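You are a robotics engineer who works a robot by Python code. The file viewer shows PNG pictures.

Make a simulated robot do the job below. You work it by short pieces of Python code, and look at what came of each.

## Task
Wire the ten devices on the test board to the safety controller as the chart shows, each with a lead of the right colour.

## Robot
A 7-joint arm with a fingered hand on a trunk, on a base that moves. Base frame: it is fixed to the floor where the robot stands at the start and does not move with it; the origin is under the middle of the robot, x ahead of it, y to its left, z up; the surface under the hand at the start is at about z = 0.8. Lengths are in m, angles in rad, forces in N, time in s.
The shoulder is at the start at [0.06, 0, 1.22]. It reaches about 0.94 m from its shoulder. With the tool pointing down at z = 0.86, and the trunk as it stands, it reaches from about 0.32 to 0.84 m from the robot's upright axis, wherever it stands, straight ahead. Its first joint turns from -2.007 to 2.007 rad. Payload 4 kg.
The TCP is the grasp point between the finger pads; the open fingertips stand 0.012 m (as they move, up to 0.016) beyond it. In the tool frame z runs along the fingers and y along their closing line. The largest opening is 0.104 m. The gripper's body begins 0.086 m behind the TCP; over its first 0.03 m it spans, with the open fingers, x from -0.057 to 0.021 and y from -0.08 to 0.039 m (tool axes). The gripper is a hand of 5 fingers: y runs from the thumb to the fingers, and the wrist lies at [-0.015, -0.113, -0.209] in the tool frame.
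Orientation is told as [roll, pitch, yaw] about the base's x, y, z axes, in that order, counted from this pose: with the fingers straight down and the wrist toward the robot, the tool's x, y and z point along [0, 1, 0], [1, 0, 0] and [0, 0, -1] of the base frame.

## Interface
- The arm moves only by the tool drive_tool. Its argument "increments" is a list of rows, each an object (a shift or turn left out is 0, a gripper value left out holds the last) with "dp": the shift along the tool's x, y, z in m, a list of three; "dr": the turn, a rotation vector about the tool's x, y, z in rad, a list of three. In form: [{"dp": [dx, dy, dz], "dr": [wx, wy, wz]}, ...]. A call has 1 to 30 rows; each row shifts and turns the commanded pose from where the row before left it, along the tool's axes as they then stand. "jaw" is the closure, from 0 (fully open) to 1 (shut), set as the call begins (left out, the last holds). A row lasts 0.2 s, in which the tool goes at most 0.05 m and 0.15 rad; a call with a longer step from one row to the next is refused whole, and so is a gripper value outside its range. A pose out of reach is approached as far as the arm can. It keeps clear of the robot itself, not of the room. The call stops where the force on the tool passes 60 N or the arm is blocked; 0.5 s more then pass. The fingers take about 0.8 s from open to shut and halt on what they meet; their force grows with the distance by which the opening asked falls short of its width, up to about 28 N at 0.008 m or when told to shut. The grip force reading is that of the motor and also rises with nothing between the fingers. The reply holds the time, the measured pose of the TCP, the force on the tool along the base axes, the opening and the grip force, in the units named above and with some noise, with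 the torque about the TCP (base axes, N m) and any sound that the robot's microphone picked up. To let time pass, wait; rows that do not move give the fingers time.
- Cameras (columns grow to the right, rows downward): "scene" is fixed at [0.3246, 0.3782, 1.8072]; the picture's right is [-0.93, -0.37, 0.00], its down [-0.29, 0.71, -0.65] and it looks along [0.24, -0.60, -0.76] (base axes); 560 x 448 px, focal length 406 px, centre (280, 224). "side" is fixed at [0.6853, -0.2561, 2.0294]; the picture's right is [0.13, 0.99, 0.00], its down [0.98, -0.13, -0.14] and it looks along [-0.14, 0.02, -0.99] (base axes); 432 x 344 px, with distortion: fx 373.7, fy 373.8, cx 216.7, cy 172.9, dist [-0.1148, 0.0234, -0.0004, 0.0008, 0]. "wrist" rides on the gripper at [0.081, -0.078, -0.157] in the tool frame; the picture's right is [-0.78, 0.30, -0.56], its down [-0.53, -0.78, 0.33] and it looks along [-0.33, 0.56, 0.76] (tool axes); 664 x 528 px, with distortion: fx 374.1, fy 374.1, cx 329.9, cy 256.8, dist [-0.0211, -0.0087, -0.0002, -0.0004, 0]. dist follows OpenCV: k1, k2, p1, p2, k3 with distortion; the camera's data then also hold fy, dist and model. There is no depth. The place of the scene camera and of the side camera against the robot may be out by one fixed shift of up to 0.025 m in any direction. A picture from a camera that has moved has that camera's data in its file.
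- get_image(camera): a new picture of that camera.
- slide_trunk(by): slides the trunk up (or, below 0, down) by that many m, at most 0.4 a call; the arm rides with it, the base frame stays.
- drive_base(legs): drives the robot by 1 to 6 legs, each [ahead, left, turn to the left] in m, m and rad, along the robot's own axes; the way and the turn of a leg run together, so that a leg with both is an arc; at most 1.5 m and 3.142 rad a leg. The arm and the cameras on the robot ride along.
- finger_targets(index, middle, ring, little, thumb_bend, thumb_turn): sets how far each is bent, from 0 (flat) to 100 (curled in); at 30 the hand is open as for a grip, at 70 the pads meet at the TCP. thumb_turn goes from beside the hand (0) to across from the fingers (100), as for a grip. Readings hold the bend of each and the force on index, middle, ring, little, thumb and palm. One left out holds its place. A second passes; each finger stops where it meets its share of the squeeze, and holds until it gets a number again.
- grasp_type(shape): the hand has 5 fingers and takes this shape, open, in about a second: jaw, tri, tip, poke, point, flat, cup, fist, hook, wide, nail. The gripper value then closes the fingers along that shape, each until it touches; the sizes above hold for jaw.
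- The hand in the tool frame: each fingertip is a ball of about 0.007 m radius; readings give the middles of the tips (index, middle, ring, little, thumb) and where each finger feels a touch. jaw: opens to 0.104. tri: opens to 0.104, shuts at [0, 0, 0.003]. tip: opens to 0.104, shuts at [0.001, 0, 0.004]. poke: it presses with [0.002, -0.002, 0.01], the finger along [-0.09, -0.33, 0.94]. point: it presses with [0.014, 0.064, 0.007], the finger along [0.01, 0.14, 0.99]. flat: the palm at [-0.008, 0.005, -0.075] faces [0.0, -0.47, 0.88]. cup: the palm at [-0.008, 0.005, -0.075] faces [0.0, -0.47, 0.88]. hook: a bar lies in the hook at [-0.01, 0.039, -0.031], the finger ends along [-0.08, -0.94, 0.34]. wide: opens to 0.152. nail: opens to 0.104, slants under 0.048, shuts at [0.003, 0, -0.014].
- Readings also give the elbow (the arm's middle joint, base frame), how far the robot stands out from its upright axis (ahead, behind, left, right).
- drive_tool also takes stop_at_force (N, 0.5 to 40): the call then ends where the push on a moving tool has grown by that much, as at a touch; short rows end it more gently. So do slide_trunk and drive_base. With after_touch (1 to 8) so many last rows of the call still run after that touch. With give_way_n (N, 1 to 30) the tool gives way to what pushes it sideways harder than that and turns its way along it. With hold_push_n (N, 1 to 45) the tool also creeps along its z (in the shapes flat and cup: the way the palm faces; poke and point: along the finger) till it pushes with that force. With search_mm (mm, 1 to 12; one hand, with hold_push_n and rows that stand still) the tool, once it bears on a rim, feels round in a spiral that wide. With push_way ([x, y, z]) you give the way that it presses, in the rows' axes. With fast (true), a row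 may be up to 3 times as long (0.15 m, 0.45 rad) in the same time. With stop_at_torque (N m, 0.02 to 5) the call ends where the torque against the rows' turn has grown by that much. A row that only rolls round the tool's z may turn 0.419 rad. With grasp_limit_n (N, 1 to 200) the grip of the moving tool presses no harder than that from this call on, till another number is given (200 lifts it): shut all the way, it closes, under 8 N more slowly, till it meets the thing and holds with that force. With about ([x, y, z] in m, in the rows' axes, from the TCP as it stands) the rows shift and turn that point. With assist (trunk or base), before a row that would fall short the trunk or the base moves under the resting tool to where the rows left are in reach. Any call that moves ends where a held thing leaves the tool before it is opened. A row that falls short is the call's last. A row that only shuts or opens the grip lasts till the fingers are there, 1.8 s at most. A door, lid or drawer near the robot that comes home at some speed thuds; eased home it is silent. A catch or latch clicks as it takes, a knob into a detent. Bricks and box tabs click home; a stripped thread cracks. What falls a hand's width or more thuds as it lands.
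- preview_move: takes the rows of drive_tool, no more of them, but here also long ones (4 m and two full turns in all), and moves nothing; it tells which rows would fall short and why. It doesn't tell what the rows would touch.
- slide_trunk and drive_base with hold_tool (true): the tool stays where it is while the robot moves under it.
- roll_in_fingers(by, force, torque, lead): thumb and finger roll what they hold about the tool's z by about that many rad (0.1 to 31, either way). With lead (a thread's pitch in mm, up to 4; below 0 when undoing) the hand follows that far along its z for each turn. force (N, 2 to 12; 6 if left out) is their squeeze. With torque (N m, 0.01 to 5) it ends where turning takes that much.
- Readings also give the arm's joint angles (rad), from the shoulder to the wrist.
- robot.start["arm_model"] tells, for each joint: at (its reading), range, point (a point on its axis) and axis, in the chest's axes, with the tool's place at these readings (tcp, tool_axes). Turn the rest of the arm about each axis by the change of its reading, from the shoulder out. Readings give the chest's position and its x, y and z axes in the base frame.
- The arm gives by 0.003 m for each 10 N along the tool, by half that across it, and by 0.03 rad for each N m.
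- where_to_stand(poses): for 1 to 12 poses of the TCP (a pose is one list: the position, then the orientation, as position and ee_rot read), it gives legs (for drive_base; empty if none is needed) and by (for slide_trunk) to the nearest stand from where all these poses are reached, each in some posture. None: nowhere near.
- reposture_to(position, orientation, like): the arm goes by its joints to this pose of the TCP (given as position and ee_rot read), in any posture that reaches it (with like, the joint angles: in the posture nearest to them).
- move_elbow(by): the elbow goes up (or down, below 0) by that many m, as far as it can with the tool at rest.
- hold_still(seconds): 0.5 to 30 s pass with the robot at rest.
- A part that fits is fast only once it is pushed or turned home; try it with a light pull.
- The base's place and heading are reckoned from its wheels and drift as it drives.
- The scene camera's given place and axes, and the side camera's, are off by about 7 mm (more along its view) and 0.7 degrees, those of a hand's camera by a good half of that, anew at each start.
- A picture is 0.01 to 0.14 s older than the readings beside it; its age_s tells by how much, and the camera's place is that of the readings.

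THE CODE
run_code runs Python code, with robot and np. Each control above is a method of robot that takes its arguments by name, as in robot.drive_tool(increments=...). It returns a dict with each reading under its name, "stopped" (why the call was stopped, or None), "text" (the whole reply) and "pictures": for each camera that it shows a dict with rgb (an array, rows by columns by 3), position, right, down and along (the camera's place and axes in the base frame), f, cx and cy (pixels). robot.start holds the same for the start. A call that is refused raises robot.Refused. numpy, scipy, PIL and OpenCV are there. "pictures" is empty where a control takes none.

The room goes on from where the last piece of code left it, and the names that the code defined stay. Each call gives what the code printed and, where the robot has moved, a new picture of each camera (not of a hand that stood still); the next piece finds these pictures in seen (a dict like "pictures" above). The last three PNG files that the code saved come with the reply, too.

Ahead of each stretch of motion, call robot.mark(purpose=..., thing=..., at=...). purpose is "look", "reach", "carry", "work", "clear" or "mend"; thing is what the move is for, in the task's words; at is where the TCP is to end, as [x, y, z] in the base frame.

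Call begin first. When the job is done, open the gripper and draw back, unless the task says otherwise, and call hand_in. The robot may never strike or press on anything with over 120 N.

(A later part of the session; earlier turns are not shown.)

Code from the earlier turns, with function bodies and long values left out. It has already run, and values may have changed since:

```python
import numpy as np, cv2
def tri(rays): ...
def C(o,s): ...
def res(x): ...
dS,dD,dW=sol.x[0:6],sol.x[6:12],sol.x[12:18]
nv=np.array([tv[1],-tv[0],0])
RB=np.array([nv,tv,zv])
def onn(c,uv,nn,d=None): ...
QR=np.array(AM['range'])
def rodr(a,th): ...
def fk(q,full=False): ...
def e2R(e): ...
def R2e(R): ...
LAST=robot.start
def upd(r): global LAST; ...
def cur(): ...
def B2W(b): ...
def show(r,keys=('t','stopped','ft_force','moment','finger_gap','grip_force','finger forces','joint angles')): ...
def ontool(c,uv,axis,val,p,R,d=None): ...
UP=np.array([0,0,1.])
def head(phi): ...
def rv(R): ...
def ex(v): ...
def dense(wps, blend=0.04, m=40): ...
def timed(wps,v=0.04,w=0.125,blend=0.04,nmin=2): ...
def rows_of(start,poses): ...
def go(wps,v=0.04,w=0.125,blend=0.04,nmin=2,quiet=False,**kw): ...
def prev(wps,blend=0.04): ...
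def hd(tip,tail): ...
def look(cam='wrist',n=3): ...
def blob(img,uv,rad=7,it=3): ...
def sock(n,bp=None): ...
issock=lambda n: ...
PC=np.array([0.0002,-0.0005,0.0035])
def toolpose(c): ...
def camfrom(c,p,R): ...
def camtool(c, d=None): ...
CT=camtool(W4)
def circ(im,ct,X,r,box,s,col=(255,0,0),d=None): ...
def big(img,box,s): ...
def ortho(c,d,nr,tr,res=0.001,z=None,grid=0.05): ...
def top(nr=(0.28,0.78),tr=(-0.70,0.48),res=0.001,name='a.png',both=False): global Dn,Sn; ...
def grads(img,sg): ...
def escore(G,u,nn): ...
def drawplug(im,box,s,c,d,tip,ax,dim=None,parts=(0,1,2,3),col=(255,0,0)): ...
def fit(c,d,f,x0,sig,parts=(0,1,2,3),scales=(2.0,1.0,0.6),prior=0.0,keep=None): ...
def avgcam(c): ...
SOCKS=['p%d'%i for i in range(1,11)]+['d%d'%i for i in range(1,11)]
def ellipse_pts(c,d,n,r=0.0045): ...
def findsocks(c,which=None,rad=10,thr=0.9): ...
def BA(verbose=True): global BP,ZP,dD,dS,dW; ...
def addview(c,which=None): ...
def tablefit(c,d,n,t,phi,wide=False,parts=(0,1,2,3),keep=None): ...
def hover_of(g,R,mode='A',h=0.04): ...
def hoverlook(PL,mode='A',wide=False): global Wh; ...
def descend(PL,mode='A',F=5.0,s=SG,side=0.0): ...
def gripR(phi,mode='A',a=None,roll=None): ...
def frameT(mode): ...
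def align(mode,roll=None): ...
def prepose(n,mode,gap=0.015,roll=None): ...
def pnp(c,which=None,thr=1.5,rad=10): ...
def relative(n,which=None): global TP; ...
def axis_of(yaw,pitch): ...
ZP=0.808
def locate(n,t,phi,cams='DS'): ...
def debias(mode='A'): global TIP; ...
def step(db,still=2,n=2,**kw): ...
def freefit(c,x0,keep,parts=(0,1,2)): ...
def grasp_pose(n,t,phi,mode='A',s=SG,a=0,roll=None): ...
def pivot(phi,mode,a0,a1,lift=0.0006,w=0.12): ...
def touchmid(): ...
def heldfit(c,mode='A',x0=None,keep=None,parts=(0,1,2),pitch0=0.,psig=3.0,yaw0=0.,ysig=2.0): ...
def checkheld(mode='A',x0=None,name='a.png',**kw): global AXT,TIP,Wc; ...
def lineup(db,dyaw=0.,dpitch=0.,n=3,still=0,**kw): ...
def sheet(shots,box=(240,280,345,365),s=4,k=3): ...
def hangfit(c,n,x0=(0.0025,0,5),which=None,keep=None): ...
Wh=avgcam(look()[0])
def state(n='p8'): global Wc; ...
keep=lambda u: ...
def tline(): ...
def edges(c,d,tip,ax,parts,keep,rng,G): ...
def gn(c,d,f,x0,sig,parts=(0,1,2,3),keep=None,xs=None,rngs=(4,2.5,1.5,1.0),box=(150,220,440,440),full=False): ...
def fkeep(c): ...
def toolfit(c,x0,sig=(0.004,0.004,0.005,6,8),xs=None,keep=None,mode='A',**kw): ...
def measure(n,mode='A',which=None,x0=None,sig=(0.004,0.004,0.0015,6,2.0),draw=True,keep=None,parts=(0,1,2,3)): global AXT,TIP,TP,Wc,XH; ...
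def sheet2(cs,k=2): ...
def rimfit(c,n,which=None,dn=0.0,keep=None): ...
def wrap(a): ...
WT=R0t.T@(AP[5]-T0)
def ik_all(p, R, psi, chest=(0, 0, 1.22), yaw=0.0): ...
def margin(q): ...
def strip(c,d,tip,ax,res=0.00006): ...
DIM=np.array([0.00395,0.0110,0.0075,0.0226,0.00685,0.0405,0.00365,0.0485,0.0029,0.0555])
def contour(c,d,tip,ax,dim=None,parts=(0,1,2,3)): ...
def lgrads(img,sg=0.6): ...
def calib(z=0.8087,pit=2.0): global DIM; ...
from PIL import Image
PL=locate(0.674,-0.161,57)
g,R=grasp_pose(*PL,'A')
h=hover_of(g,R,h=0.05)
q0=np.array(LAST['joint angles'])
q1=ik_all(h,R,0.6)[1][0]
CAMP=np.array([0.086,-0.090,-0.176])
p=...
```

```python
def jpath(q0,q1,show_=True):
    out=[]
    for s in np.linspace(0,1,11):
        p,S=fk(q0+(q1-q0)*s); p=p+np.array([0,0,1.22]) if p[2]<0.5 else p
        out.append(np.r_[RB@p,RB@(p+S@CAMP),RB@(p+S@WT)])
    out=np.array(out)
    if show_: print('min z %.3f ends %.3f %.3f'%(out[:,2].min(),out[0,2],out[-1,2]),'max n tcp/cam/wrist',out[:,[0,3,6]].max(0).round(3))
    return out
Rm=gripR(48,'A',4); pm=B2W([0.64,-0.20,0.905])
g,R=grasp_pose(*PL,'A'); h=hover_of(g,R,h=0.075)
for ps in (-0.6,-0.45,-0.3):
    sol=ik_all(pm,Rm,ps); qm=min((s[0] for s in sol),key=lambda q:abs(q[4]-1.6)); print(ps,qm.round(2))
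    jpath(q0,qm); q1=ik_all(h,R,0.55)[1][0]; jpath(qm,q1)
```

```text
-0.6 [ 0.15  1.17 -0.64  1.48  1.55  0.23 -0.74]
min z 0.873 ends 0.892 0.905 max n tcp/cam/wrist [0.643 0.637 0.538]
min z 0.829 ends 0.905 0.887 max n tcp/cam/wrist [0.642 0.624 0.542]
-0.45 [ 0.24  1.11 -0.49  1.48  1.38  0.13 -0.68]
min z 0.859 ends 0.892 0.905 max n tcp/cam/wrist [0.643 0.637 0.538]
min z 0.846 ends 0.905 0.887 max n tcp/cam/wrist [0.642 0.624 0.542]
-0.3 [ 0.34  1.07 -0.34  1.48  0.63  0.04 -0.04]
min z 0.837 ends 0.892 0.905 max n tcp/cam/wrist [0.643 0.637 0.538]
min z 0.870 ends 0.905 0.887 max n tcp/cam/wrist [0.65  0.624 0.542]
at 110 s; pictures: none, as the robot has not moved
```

```python
robot.mark(purpose='reach',thing='black lead, first plug',at=[float(x) for x in g])
qm=min((s[0] for s in ik_all(pm,Rm,-0.45)),key=lambda q:abs(q[4]-1.6))
r=upd(robot.reposture_to(position=[float(x) for x in pm],orientation=[float(x) for x in R2e(Rm)],like=[float(x) for x in qm])); show(r)
if not r['stopped'] and np.abs(np.array(r['joint angles'])-qm).max()<0.5:
    q1=ik_all(h,R,0.5)[1][0]; jpath(np.array(r['joint angles']),q1)
    r=upd(robot.reposture_to(position=[float(x) for x in h],orientation=[float(x) for x in R2e(R)],like=[float(x) for x in q1])); show(r); print(q1.round(2))
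    if not r['stopped']:
        go([(hover_of(g,R,h=0.04),R)],v=0.02,jaw=0.76)
        PL=hoverlook(PL,'A')
```

```text
TCP(board) [ 0.6402 -0.1998  0.9058] {'t': 112.8, 'stopped': None, 'ft_force': [0.1, -0.1, -0.2], 'moment': [-0.02, -0.02, -0.01], 'finger_gap': 0.0419, 'grip_force': 0.0, 'finger forces': [0.1, 0.0, 0.0, 0.0, 0.1, 0.0], 'joint angles': [0.264, 1.096, -0.461, 1.484, 1.312, 0.108, -0.637]}
min z 0.856 ends 0.908 0.887 max n tcp/cam/wrist [0.642 0.622 0.542]
TCP(board) [ 0.6412 -0.1783  0.8866] {'t': 115.0, 'stopped': None, 'ft_force': [0.5, -0.1, -0.1], 'moment': [0.01, -0.03, -0.03], 'finger_gap': 0.0419, 'grip_force': 0.0, 'finger forces': [0.0, 0.0, 0.0, 0.0, 0.1, 0.1], 'joint angles': [0.859, 1.138, 0.476, 1.482, 1.299, -0.475, -1.386]}
[ 0.89  1.16  0.53  1.47  1.29 -0.51 -1.42]
rows 4 err mm [ 0.8 -0.8 -0.6] deg 0.08
TCP(board) [ 0.65   -0.1828  0.851 ] {'t': 116.5, 'stopped': None, 'ft_force': [-0.4, 0.5, 0.5], 'moment': [-0.02, -0.02, 0.0], 'finger_gap': 0.0262, 'grip_force': 0.1, 'finger forces': [0.0, 0.0, 0.0, 0.0, 0.0, 0.0], 'joint angles': [0.846, 1.236, 0.469, 1.401, 1.236, -0.469, -1.353]}
plug [ 0.6733 -0.1609 57.2216] score 0.82 shift [-1.2  0.5  1.2]
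at 116 s; pictures: scene, wrist, side, a.png
```

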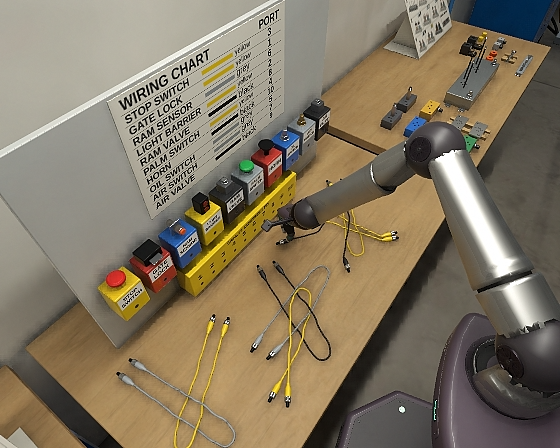

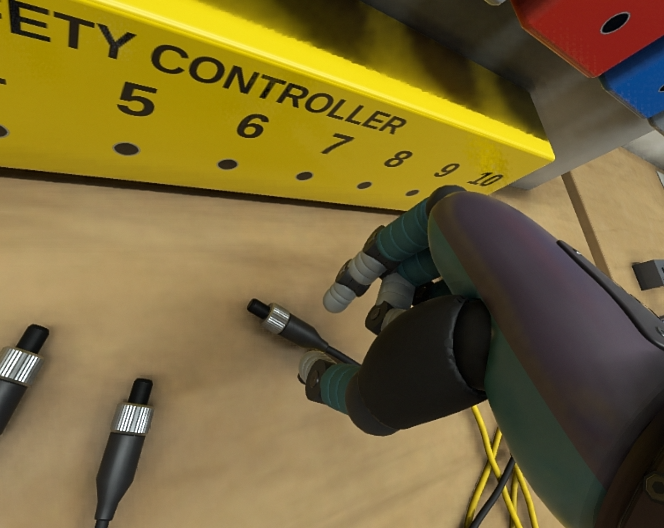

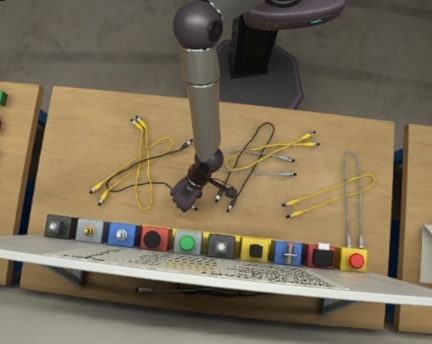

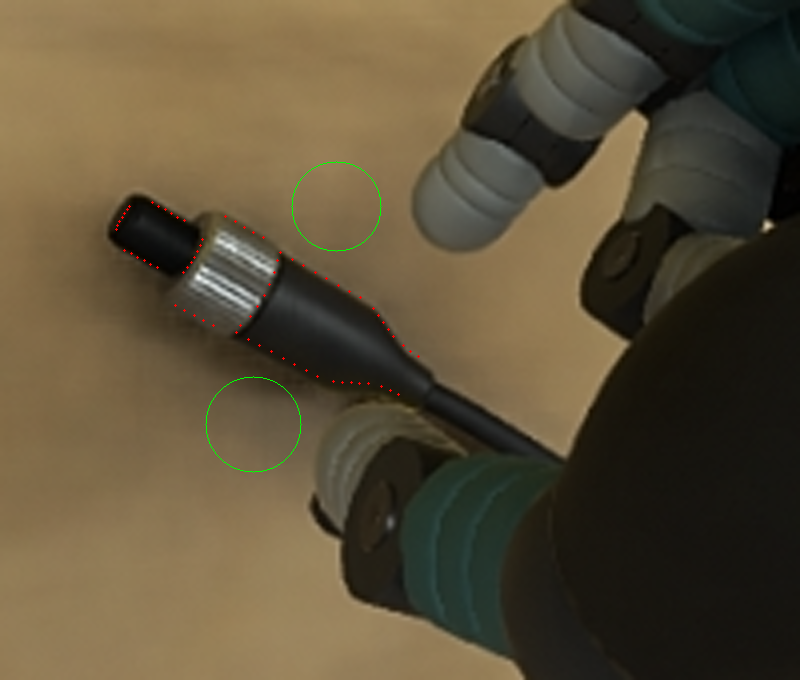

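```python
r=descend(PL,'A',F=4)
r=upd(robot.drive_tool(increments=[dict(dp=[0,0,0])],jaw=1.0,grasp_limit_n=5)); show(r); tline()
r=pivot(PL[2],'A',0,42); tline()
r=upd(robot.drive_tool(increments=[dict(dp=[0,0,0])],jaw=1.0,grasp_limit_n=15)); show(r); tline()
Wc=avgcam(look(n=3)[0]); (x,sd,cost,st),f=toolfit(Wc,[0.031,0,-0.003,0,-5],sig=(0.004,0.004,0.004,6,6)); print((x*[1e3,1e3,1e3,1,1]).round(1),st)
box=(220,270,380,380); im=big(Wc['rgb'],box,5); drawplug(im,box,5,CT,dW,*f(x)[:2]); Image.fromarray(im).save('a.png')
```

```text
rows 10 err mm [0.9 3.9 0.1] deg 0.05
TCP(board) [ 0.6538 -0.1794  0.8143] {'t': 119.5, 'stopped': None, 'ft_force': [-0.4, 0.5, 0.0], 'moment': [-0.03, -0.02, -0.04], 'finger_gap': 0.0259, 'grip_force': 0.1, 'finger forces': [0.1, 0.1, 0.0, 0.0, 0.0, 0.1], 'joint angles': [0.831, 1.325, 0.45, 1.339, 1.155, -0.447, -1.304]}
pinch above axis mm 2.8
TCP(board) [ 0.6538 -0.1794  0.8145] {'t': 121.0, 'stopped': None, 'ft_force': [0.0, 0.7, 1.5], 'moment': [-0.05, 0.02, -0.02], 'finger_gap': 0.0117, 'grip_force': 5.1, 'finger forces': [3.7, 0.0, 0.0, 0.0, 4.3, 0.1], 'joint angles': [0.831, 1.325, 0.45, 1.339, 1.155, -0.447, -1.304]}
   idx [  3.  -11.3  -3.8] thb [ 0.9 14.2 -1.4] touch [ 3.7 -5.7 -5. ] [ 2.9  8.1 -4.5]
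TCP(board) [ 0.6513 -0.1838  0.8162] {'t': 123.2, 'stopped': None, 'ft_force': [0.0, 0.2, 1.7], 'moment': [0.0, -0.01, 0.0], 'finger_gap': 0.0102, 'grip_force': 3.5, 'finger forces': [2.0, 0.1, 0.0, 0.0, 2.1, 0.0], 'joint angles': [1.401, 1.71, 0.949, 1.304, 0.489, -0.021, -1.031]}
[0.001, 0.01, 0.0041] [0.0009, -0.011, 0.0027] [[-0.0009, 0.0059, 0.005], None, None, None, [-0.0008, -0.0068, 0.0045]]
   idx [  3.1 -10.   -2.9] thb [ 2.2 11.  -1.8] touch [ 2.  -5.9 -4.7] [ 1.8  6.8 -4.2]
TCP(board) [ 0.6513 -0.1841  0.8165] {'t': 124.0, 'stopped': None, 'ft_force': [-0.1, -0.5, 1.7], 'moment': [-0.01, -0.01, 0.03], 'finger_gap': 0.0068, 'grip_force': 10.9, 'finger forces': [6.5, 0.0, 0.1, 0.0, 5.9, 0.0], 'joint angles': [1.401, 1.71, 0.949, 1.304, 0.489, -0.021, -1.033]}
   idx [ 3.  -7.9 -3. ] thb [ 2.2 11.  -1.8] touch [ 2.9 -4.7 -3.5] [ 0.8  7.7 -4. ]
[ 35.3  -2.9 -16.8  16.6  21.4] {0: (0.39, 5), 1: (0.8, 1), 2: (0.56, 5), 3: (0.23, 4), 5: (0.8, 3), 6: (1.1, 2)}
at 124 s; pictures: scene, wrist, side, a.png
```

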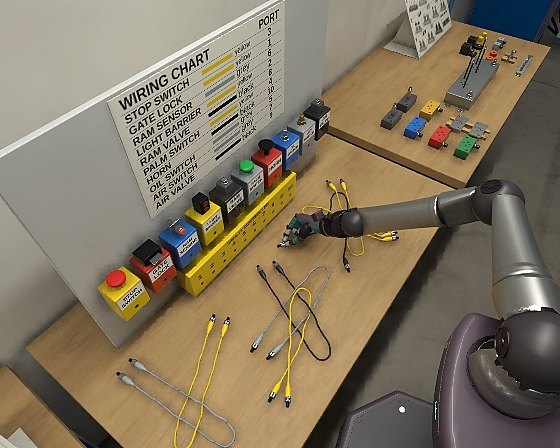

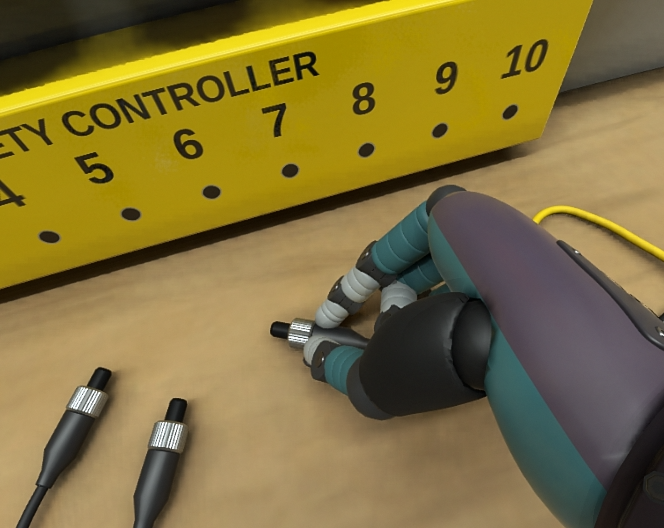

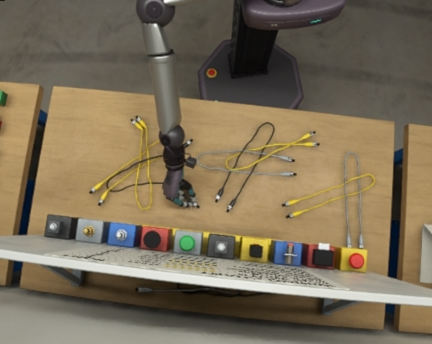

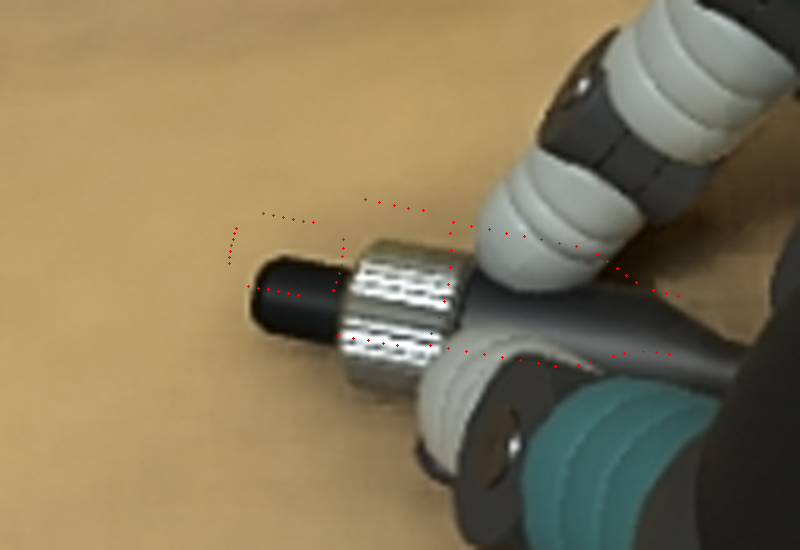

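```python
print(Wh['ap'],Wh['tp'],toolpose(Wh)[0]); print(UP,ZP,PL); g,R=grasp_pose(*PL,'A'); print(RB@g, RB@Wh['ap'])
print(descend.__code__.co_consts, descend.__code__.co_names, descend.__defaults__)
for x0 in ([0.031,-0.002,-0.006,0,-3],[0.029,0.001,-0.006,3,-3],[0.029,0.003,-0.004,3,0]):
    (x,sd,cost,st),f=toolfit(Wc,x0,sig=(0.004,0.004,0.003,6,6)); print((x*[1e3,1e3,1e3,1,1]).round(1),st,cost)
print(LAST['text'])
```

```text
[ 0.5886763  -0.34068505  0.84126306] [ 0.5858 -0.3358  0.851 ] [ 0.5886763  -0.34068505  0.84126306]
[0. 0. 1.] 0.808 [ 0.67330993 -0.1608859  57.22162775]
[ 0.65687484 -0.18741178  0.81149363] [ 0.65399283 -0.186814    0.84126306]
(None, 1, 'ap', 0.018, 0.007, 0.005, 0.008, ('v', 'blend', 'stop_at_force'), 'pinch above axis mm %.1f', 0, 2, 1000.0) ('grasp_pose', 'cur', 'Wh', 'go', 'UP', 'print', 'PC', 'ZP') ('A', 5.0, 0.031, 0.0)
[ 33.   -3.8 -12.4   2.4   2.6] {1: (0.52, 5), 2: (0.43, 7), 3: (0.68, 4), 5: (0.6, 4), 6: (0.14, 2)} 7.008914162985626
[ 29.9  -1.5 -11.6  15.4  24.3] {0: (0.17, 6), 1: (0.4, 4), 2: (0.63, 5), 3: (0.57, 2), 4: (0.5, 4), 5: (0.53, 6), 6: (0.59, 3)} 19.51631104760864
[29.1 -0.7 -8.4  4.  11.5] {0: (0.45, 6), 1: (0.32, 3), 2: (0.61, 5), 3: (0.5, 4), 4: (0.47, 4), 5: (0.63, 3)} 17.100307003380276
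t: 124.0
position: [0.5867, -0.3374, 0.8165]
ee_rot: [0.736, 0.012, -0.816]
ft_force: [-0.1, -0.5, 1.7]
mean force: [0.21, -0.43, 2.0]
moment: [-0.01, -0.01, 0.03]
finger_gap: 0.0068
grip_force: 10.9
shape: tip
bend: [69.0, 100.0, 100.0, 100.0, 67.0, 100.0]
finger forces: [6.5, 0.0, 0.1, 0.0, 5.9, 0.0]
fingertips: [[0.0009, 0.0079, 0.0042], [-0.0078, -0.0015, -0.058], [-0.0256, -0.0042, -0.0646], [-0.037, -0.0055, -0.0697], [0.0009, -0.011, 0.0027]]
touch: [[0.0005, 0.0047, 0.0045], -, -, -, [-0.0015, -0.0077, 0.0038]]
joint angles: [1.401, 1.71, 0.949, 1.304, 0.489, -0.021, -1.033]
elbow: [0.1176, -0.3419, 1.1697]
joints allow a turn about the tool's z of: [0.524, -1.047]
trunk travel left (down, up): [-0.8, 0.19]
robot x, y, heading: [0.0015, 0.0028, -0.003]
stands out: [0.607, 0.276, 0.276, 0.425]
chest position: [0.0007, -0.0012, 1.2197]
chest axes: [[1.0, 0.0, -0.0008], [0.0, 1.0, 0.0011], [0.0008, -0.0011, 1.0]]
at 124 s; pictures: none, as the robot has not moved
```

```python
CAMB=np.array([0.086,-0.090,-0.176]); CAMP=np.array(CT['position'],float); print(CAMP)
def jpath(q0,q1,show_=True):
    out=[]
    for s in np.linspace(0,1,11):
        p,S=fk(q0+(q1-q0)*s); p=p+np.array([0,0,1.22]) if p[2]<0.5 else p
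        out.append(np.r_[RB@p,RB@(p+S@CAMB),RB@(p+S@WT)])
    out=np.array(out)
    if show_: print('min z %.3f ends %.3f %.3f'%(out[:,2].min(),out[0,2],out[-1,2]),'max n tcp/cam/wrist',out[:,[0,3,6]].max(0).round(3))
    return out
Wc=avgcam(look(n=4)[0]); print(Wc['ap'],Wc['tp'])
for x0 in ([0.031,-0.002,-0.006,0,-3],[0.029,0.001,-0.006,3,-3],[0.029,0.003,-0.004,3,0]):
    (x,sd,cost,st),f=toolfit(Wc,x0,sig=(0.004,0.004,0.003,6,6)); print((x*[1e3,1e3,1e3,1,1]).round(1),st,cost)
box=(220,270,380,380); im=big(Wc['rgb'],box,5); drawplug(im,box,5,CT,dW,*f(x)[:2]); Image.fromarray(im).save('a.png')
p_,R_,o_=pnp(Wc); print(RB@p_, RB@(p_+R_@f(x)[0]), np.degrees(RB@R_@f(x)[1])); tline()
```

```text
[ 0.0807 -0.0783 -0.157 ]
[ 0.5877459  -0.33727037  0.81647381] [ 0.5867 -0.3374  0.8165]
[ 29.1 -10.7 -22.  -10.3 -16. ] {0: (0.45, 6), 1: (0.45, 3), 2: (0.55, 6), 3: (0.6, 1), 4: (0.2, 3), 5: (0.44, 5)} 24.989317785124577
[29.   1.3 -7.6  3.5 -6.1] {0: (0.22, 6), 1: (0.18, 2), 2: (0.57, 6), 3: (0.02, 1), 4: (0.67, 6), 7: (0.52, 3)} 15.297767193856508
[ 30.   -1.  -12.5  -0.2  -4.5] {0: (0.33, 6), 1: (0.97, 1), 2: (0.46, 7), 3: (0.03, 1), 4: (0.49, 7), 5: (0.2, 2), 7: (0.63, 4)} 19.153326520411785
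pnp ['p4', 'p5', 'p6', 'p7', 'p8', 'p9', 'p10'] shift mm [-0.1  1.  -0.9] mrad [0.5 0.5 0.9] max res 0.6
[ 0.6521563  -0.18271647  0.81554482] [ 0.66993804 -0.15652301  0.80797461] [30.96088879 47.98762059  4.62795699]
   idx [ 3.  -7.9 -3. ] thb [ 2.2 11.  -1.8] touch [ 2.9 -4.7 -3.5] [ 0.8  7.7 -4. ]
at 124 s; pictures: a.png
```

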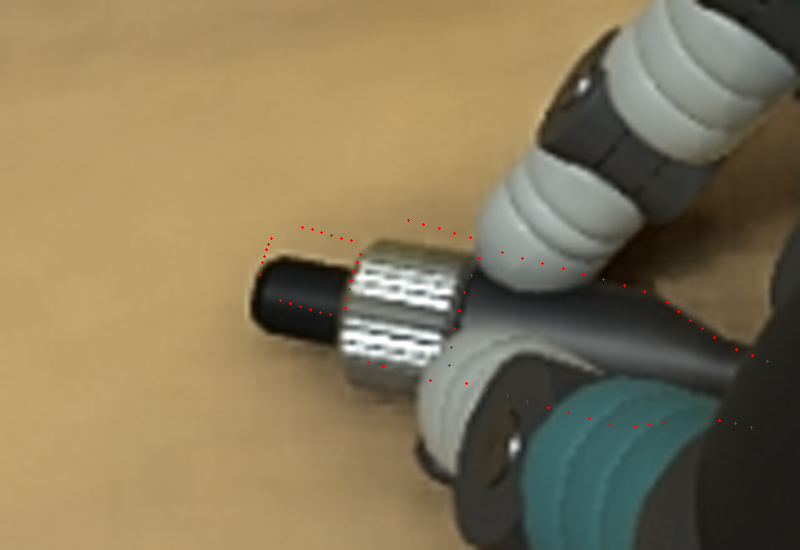

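```python
cc_=camfrom(Wc,p_,R_)
xx,sc=tablefit(cc_,dW,0.669,-0.156,62,wide=True,keep=fkeep(Wc)); print(xx,sc)
im=big(Wc['rgb'],box,5); drawplug(im,box,5,cc_,dW,B2W([xx[0],xx[1],ZP]),head(xx[2])); Image.fromarray(im).save('b.png')
```

```text
[ 0.66625372 -0.15491203 60.83425144] 0.7102197338372955
at 124 s; pictures: b.png
```

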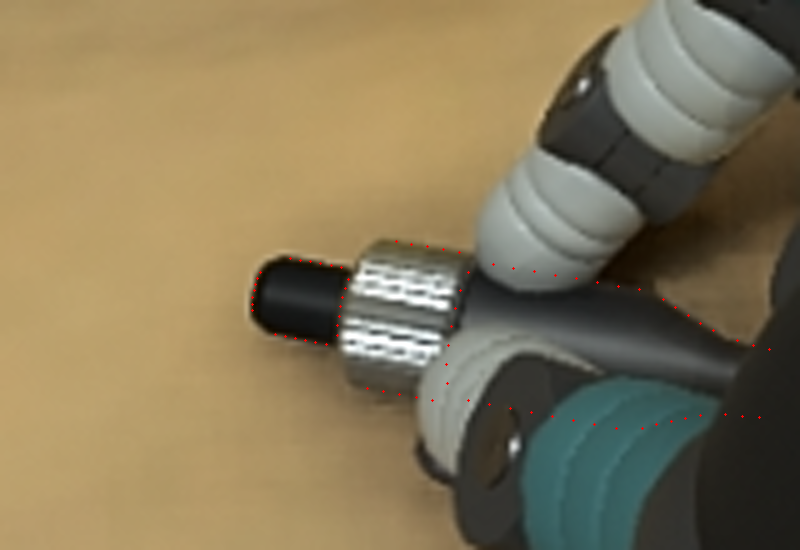

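```python
PL=xx.copy(); g,R=grasp_pose(*PL,'A')
robot.mark(purpose='mend',thing='black lead, first plug',at=[float(x) for x in g])
off=cur()[0]-p_
r=go([(g+off+UP*0.008,R)],jaw=0.76)
Wh=avgcam(look(n=3)[0]); xx,sc=tablefit(Wh,dW,*PL,wide=True,keep=fkeep(Wh)); print(xx,sc)
im=big(Wh['rgb'],box,5); drawplug(im,box,5,Wh,dW,B2W([xx[0],xx[1],ZP]),head(xx[2])); Image.fromarray(im).save('b.png')
```

```text
rows 8 err mm [ 0.9  2.7 -2.3] deg 0.37
TCP(board) [ 0.6516 -0.1812  0.8181] {'t': 126.8, 'stopped': None, 'ft_force': [-0.4, -0.4, -0.5], 'moment': [-0.04, 0.02, 0.01], 'finger_gap': 0.0276, 'grip_force': 0.0, 'finger forces': [0.1, 0.0, 0.0, 0.1, 0.0, 0.1], 'joint angles': [0.775, 1.279, 0.325, 1.356, 1.129, -0.319, -1.232]}
[ 0.66799948 -0.15552408 60.42210422] 0.8235212091373424
at 127 s; pictures: scene, wrist, side, b.png
```

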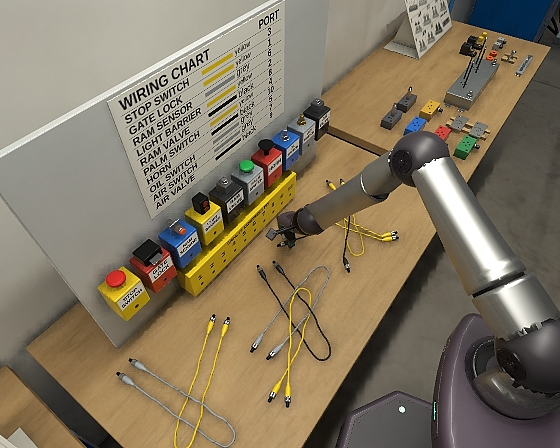

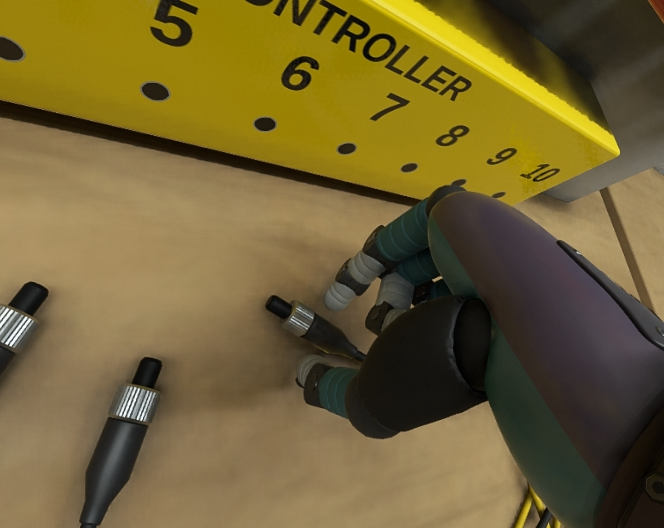

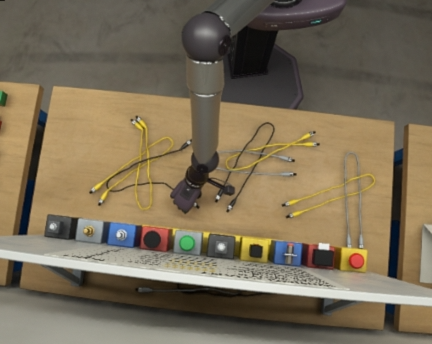

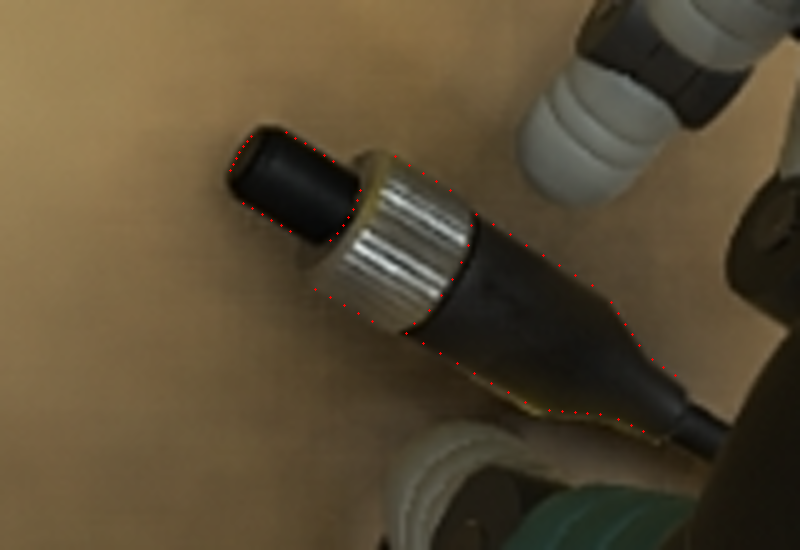

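```python
PL=xx.copy(); g,R=grasp_pose(*PL,'A'); off=cur()[0]-Wh['ap']; print(off)
r=go([(g+off+UP*0.003,R),(g+off-UP*0.006,R)],v=0.003,blend=0.003,stop_at_force=4)
print('pinch above axis mm %.1f'%(((cur()[0]+cur()[1]@PC)[2]-ZP)*1e3))
if r['stopped']:
    r=upd(robot.drive_tool(increments=[dict(dp=[0,0,0])],jaw=1.0,grasp_limit_n=5)); show(r); tline()
    r=pivot(PL[2],'A',0,42); tline()
    r=upd(robot.drive_tool(increments=[dict(dp=[0,0,0])],jaw=1.0,grasp_limit_n=15)); show(r); tline()
```

```text
[0.0002341  0.00069271 0.00044884]
rows 6 err mm [-0.1 -0.3  5.4] deg 0.65
TCP(board) [ 0.653  -0.1825  0.8113] {'t': 128.4, 'stopped': "stopped in row 6: the force on the tool changed by as much as was asked; the commanded pose now lies on the row's line, as far along as the tool got", 'ft_force': [0.2, 0.6, 2.3], 'moment': [-0.03, -0.03, 0.0], 'finger_gap': 0.0254, 'grip_force': 0.1, 'finger forces': [2.0, 0.0, 0.0, 0.0, 0.0, 0.0], 'joint angles': [0.775, 1.295, 0.33, 1.346, 1.093, -0.332, -1.203]}
pinch above axis mm -0.2
TCP(board) [ 0.6528 -0.1831  0.8111] {'t': 129.6, 'stopped': None, 'ft_force': [0.0, 0.1, 2.8], 'moment': [-0.03, -0.04, 0.01], 'finger_gap': 0.0111, 'grip_force': 5.0, 'finger forces': [6.8, 0.0, 0.0, 0.0, 4.7, 0.0], 'joint angles': [0.763, 1.293, 0.318, 1.342, 1.126, -0.335, -1.218]}
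   idx [  3.1 -10.4  -2.9] thb [ 1.6 16.7 -2.1] touch [ 5.4 -6.7 -5.6] [ 2.5 10.4 -2.7]
TCP(board) [ 0.65   -0.1867  0.8121] {'t': 132.3, 'stopped': None, 'ft_force': [0.1, -0.9, 0.1], 'moment': [0.01, 0.01, 0.0], 'finger_gap': 0.0105, 'grip_force': 4.8, 'finger forces': [3.3, 0.0, 0.0, 0.0, 3.2, 0.1], 'joint angles': [1.37, 1.681, 0.894, 1.255, 0.534, 0.08, -1.059]}
[0.0009, 0.0073, 0.0042] [0.001, -0.0138, 0.002] [[0.0006, 0.0046, 0.0031], None, None, None, [0.0013, -0.0099, 0.003]]
   idx [ 3.  -7.3 -3. ] thb [ 1.9 13.8 -1.1] touch [ 2.2 -4.6 -2.3] [ 2.7  9.9 -1.8]
TCP(board) [ 0.65   -0.1863  0.8123] {'t': 133.1, 'stopped': None, 'ft_force': [-0.2, -0.7, -0.1], 'moment': [0.0, 0.0, 0.0], 'finger_gap': 0.0084, 'grip_force': 15.4, 'finger forces': [12.3, 0.0, 0.0, 0.1, 12.4, 0.0], 'joint angles': [1.37, 1.681, 0.894, 1.257, 0.534, 0.079, -1.059]}
   idx [ 4.4 -6.6 -2. ] thb [ 1.1 11.9 -1.8] touch [ 3.3 -5.2 -1.8] [ 0.6 10.5 -2. ]
at 133 s; pictures: scene, wrist, side
```

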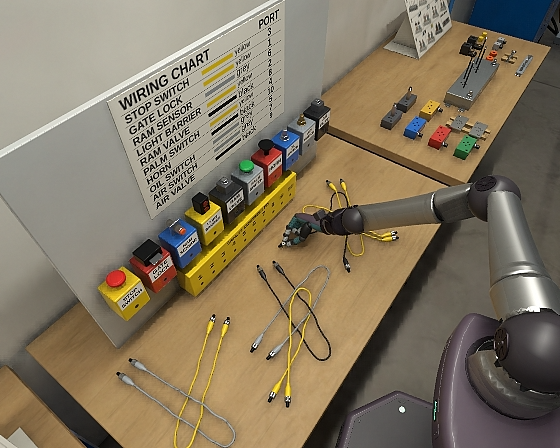

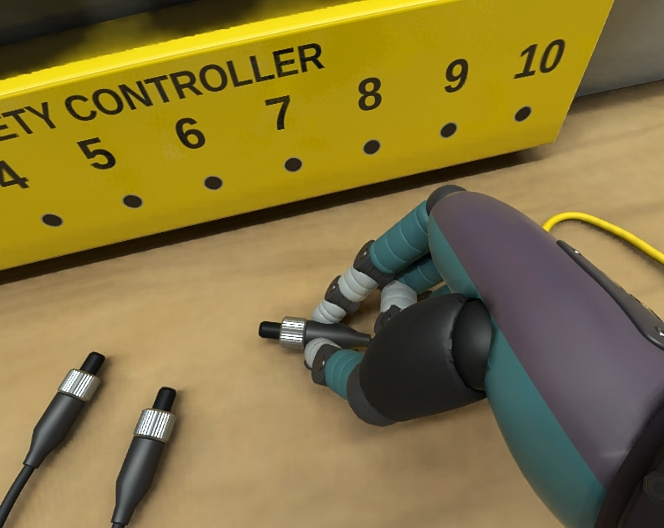

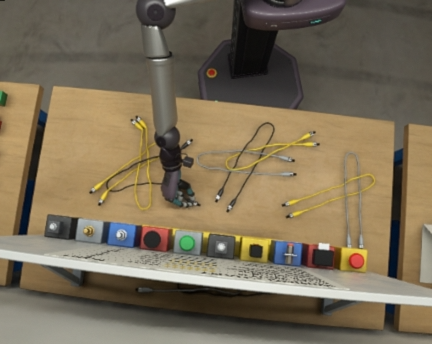

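```python
def pinchpt(mode='A'):
    Mm=np.array(frameT(mode)); ft=np.array(LAST['fingertips']); t=LAST.get('touch')
    ce=Mm@(ft[0]+ft[4])/2
    if t and t[0] and t[4]:
        tm=Mm@(np.array(t[0])+np.array(t[4]))/2; return np.array([ce[0],tm[1],ce[2]+2.0*(tm[2]-ce[2])]),2.6*(tm[2]-ce[2])
    return ce,None
def handfit(c,mode='A',s0=0.031,yaw0=0,pit0=0,sig=(0.004,0.0012,0.0012,10,8),keep=None,parts=(0,1,2,3),verbose=True):
    Mm=np.array(frameT(mode)); pp,dl=pinchpt(mode)
    def f(x):
        ax=np.array([1,np.tan(np.radians(x[3])),np.tan(np.radians(x[4]))]); ax/=np.linalg.norm(ax)
        return Mm.T@(np.array([pp[0],x[1],x[2]])+x[0]*ax),Mm.T@ax,DIM
    x0=np.array([s0,pp[1],pp[2],yaw0,pit0]); kp=keep or fkeep(c); ct=camtool(c); G=grads(c['rgb'],1.2); cand=[]
    for s in np.arange(s0-0.005,s0+0.0051,0.001):
        for ya in np.arange(yaw0-15,yaw0+16,2.5):
            for pi in (pit0-8,pit0,pit0+8):
                x=np.array([s,pp[1],pp[2],ya,pi]); u,nn,l=contour(ct,dW,*f(x),parts); cand.append(((escore(G,u,nn)*kp(u)).mean(),tuple(x)))
    cand.sort(reverse=True); out=[]
    for sc,xs in cand[:6]:
        x,sd,cost,st=gn(ct,dW,f,x0,sig,keep=kp,xs=np.array(xs),full=True,rngs=(2.5,1.5,1.0),parts=parts); out.append((cost+3*(60-sum(v[1] for v in st.values())),x,sd,st))
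    cost,x,sd,st=min(out,key=lambda o:o[0])
    if verbose: print('hand: s,L,U,yaw,pitch',(x*[1e3,1e3,1e3,1,1]).round(1),'sd',(sd*[1e3,1e3,1e3,1,1]).round(1),'prior LU',(pp[1:]*1e3).round(1),'delta',None if dl is None else round(dl*1e3,1),'n',sum(v[1] for v in st.values()),'cost %.0f'%cost)
    return x,f(x)[0],f(x)[1]
Wc=avgcam(look(n=4)[0]); XP,TIP,AXT=handfit(Wc)
box=(220,270,380,380); im=big(Wc['rgb'],box,5); drawplug(im,box,5,CT,dW,TIP,AXT); Image.fromarray(im).save('a.png')
p_,R_,o_=pnp(Wc); print(RB@p_, RB@(p_+R_@TIP), np.degrees(np.arcsin((R_@AXT)[2])))
pp_,Rp_=prepose('p8','A',0.012)
for psi in (0.5,0.8,1.1): print(ik_all(pp_,Rp_,psi)[1][0].round(2))
```

```text
hand: s,L,U,yaw,pitch [30.1  3.  -2.8  9.4  1.4] sd [0.3 0.5 0.9 0.5 1. ] prior LU [ 2.7 -1.9] delta 0.1 n 49 cost 44
pnp ['p4', 'p5', 'p6', 'p7', 'p8', 'p9', 'p10'] shift mm [ 1.1  0.3 -0.3] mrad [-1.   0.4 -0.2] max res 0.5
[ 0.65187684 -0.185637    0.81209015] [ 0.66074607 -0.15350665  0.8151349 ] 10.305399683623065
[ 0.74  1.4   0.47  1.17  1.26 -0.88 -0.2 ]
[ 0.88  1.49  0.74  1.17  1.06 -1.03 -0.28]
[ 0.98  1.62  0.99  1.17  0.86 -1.17 -0.38]
at 133 s; pictures: a.png
```

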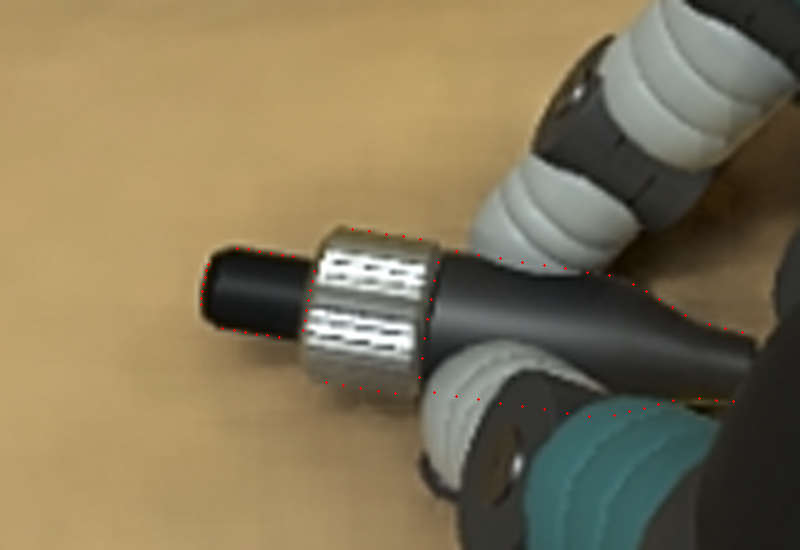

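```python
def camclear(p,R): return 0.74-(RB@(p+R@CAMB))[0]-0.02
pp_,Rp_=prepose('p8','A',0.010); print('camera clearance when home',camclear(pp_+0.021*nv,Rp_))
robot.mark(purpose='carry',thing='black lead, first plug, to port 8',at=[float(x) for x in pp_])
p0_,R0_=cur()
mid=(p0_*0.4+pp_*0.6-0.012*nv+UP*0.016, R0_@ex(rv(R0_.T@Rp_)*0.7))
r=go([(p0_+UP*0.015,R0_@ex(rv(R0_.T@Rp_)*0.05)),mid,(pp_,Rp_)],v=0.025,w=0.11,blend=0.015)
def meas(n,mode='A',which=None,**kw):
    global Wc,TIP,AXT,XP,TP
    Wc=avgcam(look(n=4)[0]); p,R,o=pnp(Wc,which or [k for k in SOCKS if k!=n]); TP=(p,R)
    XP,TIP,AXT=handfit(Wc,mode,s0=XP[0],yaw0=XP[3],pit0=XP[4],**kw)
    d=RB@(sock(n)-(p+R@TIP)); a=np.degrees(RB@R@AXT)[1:]
    print('socket - tip',(d*1e3).round(1),'yaw/pitch',a.round(1),'cam clear %.3f'%camclear(p,R))
    box=(220,270,380,380); im=big(Wc['rgb'],box,5); drawplug(im,box,5,CT,dW,TIP,AXT)
    for u in ellipse_pts(camfrom(Wc,p,R),dW,n)[1]: cv2.circle(im,(int((u[0]-box[0])*5),int((u[1]-box[1])*5)),1,(0,255,0),-1)
    Wc['drawn']=im; Image.fromarray(im).save('a.png'); return d,a
tline(); d_,a_=meas('p8')
```

```text
camera clearance when home 0.0065515556620027345
rows 14 err mm [ 0.4  0.1 -0.3] deg 0.19
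TCP(board) [ 0.6971 -0.236   0.8486] {'t': 136.6, 'stopped': None, 'ft_force': [0.2, -0.6, -0.8], 'moment': [0.0, -0.02, 0.01], 'finger_gap': 0.0074, 'grip_force': 15.3, 'finger forces': [13.1, 0.0, 0.1, 0.0, 12.9, 0.0], 'joint angles': [1.082, 1.854, 1.374, 1.175, 0.536, -1.337, -0.592]}
   idx [ 3.3 -7.2 -2.3] thb [ 1.1 12.4 -1.4] touch [ 2.9 -5.1 -3.5] [ 1.7 10.5 -1.4]
pnp ['p7', 'p9', 'p10'] shift mm [ 0.6  0.4 -0.4] mrad [0.8 0.1 0.4] max res 0.4
hand: s,L,U,yaw,pitch [31.1  2.9 -2.2  7.4  4.7] sd [0.2 0.4 0.8 0.5 0.9] prior LU [ 2.7 -3. ] delta -1.6 n 50 cost 42
socket - tip [ 8.6  0.9 -1.7] yaw/pitch [-2.   3.2] cam clear 0.026
at 137 s; pictures: scene, wrist, side, a.png
```

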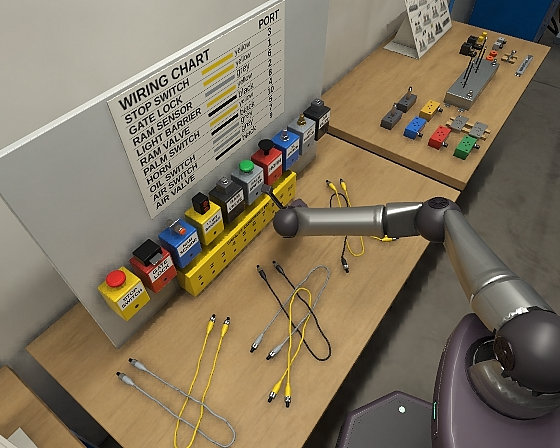

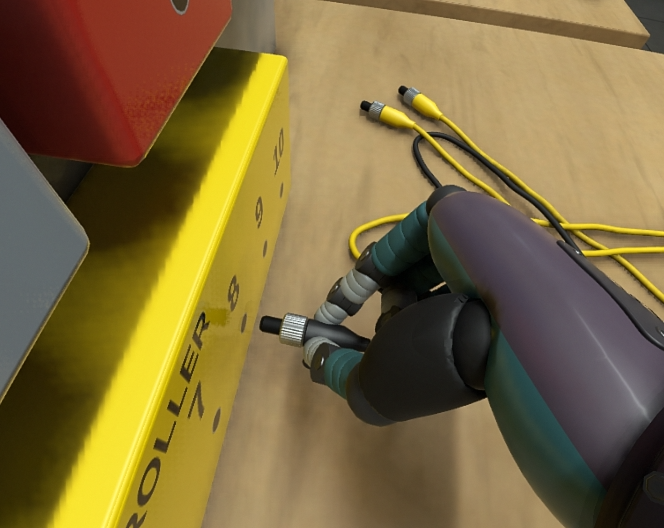

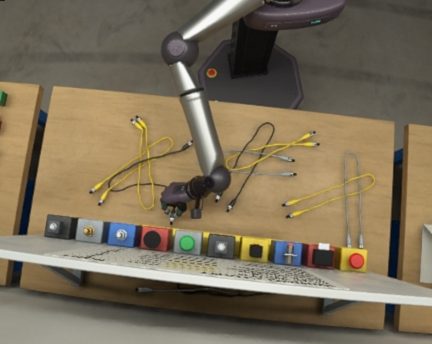

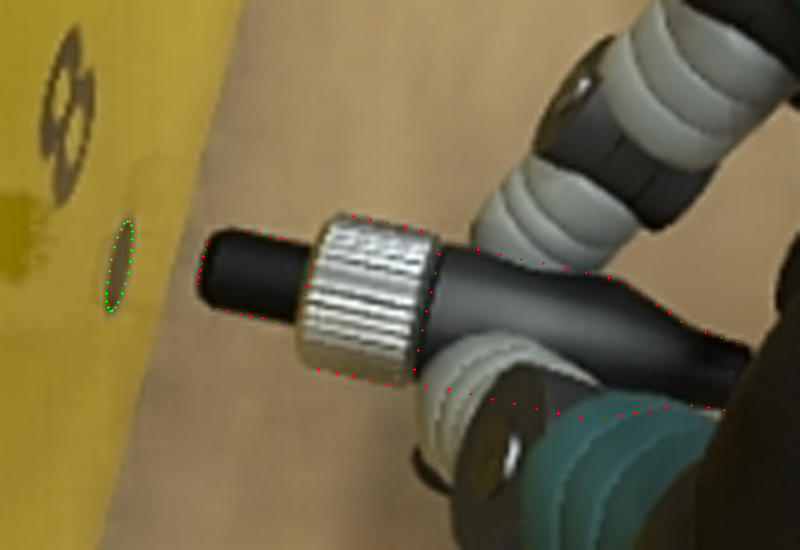

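```python
robot.mark(purpose='work',thing='black lead, first plug, into port 8',at=[float(x) for x in cur()[0]+0.0196*nv])
r=lineup([d_[0]-0.003,d_[1],d_[2]-0.0005],dyaw=2.0,dpitch=-1.0,n=2); show(r); tline()
d_,a_=meas('p8')
```

```text
TCP(board) [ 0.704 -0.237  0.847] {'t': 137.4, 'stopped': None, 'ft_force': [-0.9, -0.2, -0.1], 'moment': [0.0, 0.01, -0.02], 'finger_gap': 0.0074, 'grip_force': 14.9, 'finger forces': [13.2, 0.1, 0.0, 0.1, 12.9, 0.1], 'joint angles': [1.072, 1.848, 1.372, 1.147, 0.553, -1.304, -0.637]}
   idx [ 3.3 -7.2 -2.3] thb [ 1.1 12.4 -1.4] touch [ 2.8 -4.3 -2. ] [ 1.6  8.6 -1.8]
pnp ['p7', 'p9', 'p10'] shift mm [-0.1  0.5 -0.1] mrad [1.5 0.  0.6] max res 1.3
hand: s,L,U,yaw,pitch [31.1  3.  -1.8  7.2  4.6] sd [0.2 0.4 0.7 0.4 0.8] prior LU [ 2.2 -1.9] delta -0.1 n 52 cost 35
socket - tip [ 2.4 -0.2  0.1] yaw/pitch [-0.2  2.2] cam clear 0.020
at 138 s; pictures: scene, wrist, side, a.png
```

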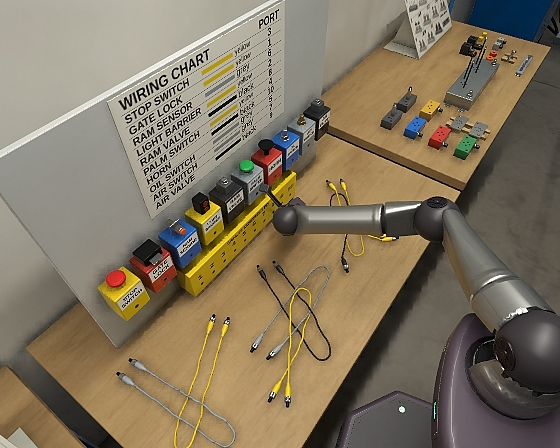

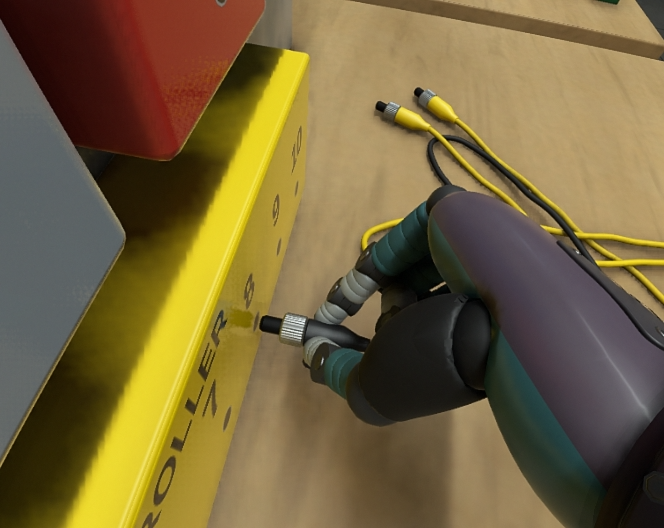

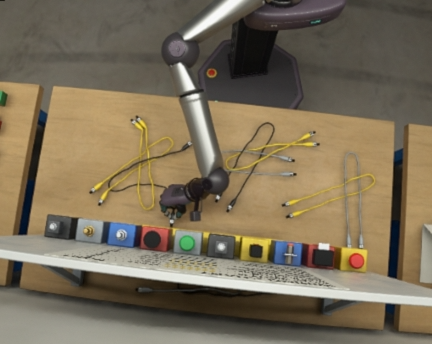

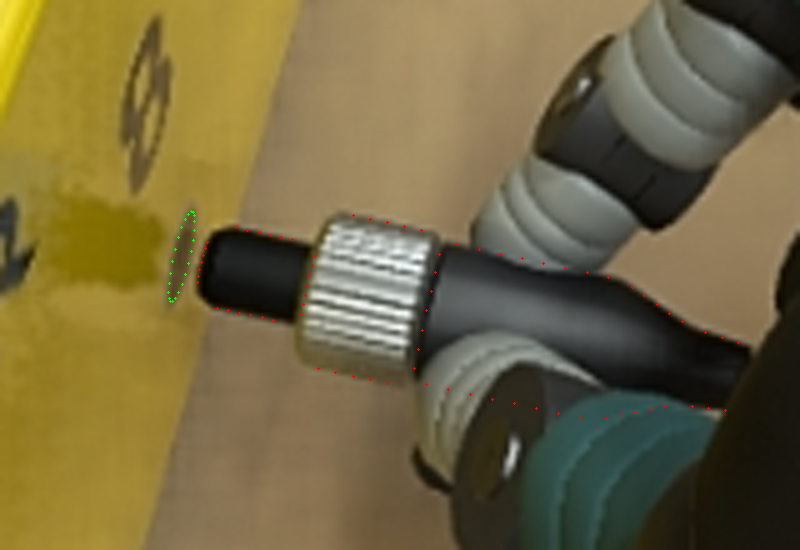

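```python
p_pre=cur()[0].copy()
F_=step([0.0065,0,-0.0003],still=0,n=4,stop_at_force=4); tline(); print(LAST['text'][:300])
r=upd(robot.hold_still(seconds=0.5)) if False else None
d_,a_=meas('p8',parts=(1,2,3))
```

```text
adv [ 6.2  1.1 -0.7] F [-2.5 -0.3  0.6] grip 14.3 12.4 None None None
   idx [ 3.3 -7.2 -2.3] thb [ 1.1 12.4 -1.4] touch [ 3.2 -4.5 -3.6] [ 2.5  9.9 -1. ]
t: 140.1
position: [0.6312, -0.402, 0.8463]
ee_rot: [0.532, 0.013, -1.947]
ft_force: [-2.5, 0.3, 0.6]
moment: [0.02, -0.01, 0.03]
finger_gap: 0.0073
grip_force: 14.3
shape: tip
bend: [69.0, 100.0, 100.0, 100.0, 65.0, 100.0]
finger forces: [12.4, 0.0, 0.1, 0.0, 12.3, 0.0]
fingertips: [[0.0015, 0.0072
pnp ['p7', 'p9', 'p10'] shift mm [-0.3  0.8  0. ] mrad [-1.2 -0.  -0.7] max res 0.9
hand: s,L,U,yaw,pitch [31.   2.7 -3.4  2.9 -3.2] sd [0.3 0.5 1.1 1.8 3.7] prior LU [ 2.7 -2.8] delta -1.3 n 29 cost 106
socket - tip [-2.6  1.8  6.3] yaw/pitch [-4.4 -5.6] cam clear 0.015
at 140 s; pictures: scene, wrist, side, a.png
```

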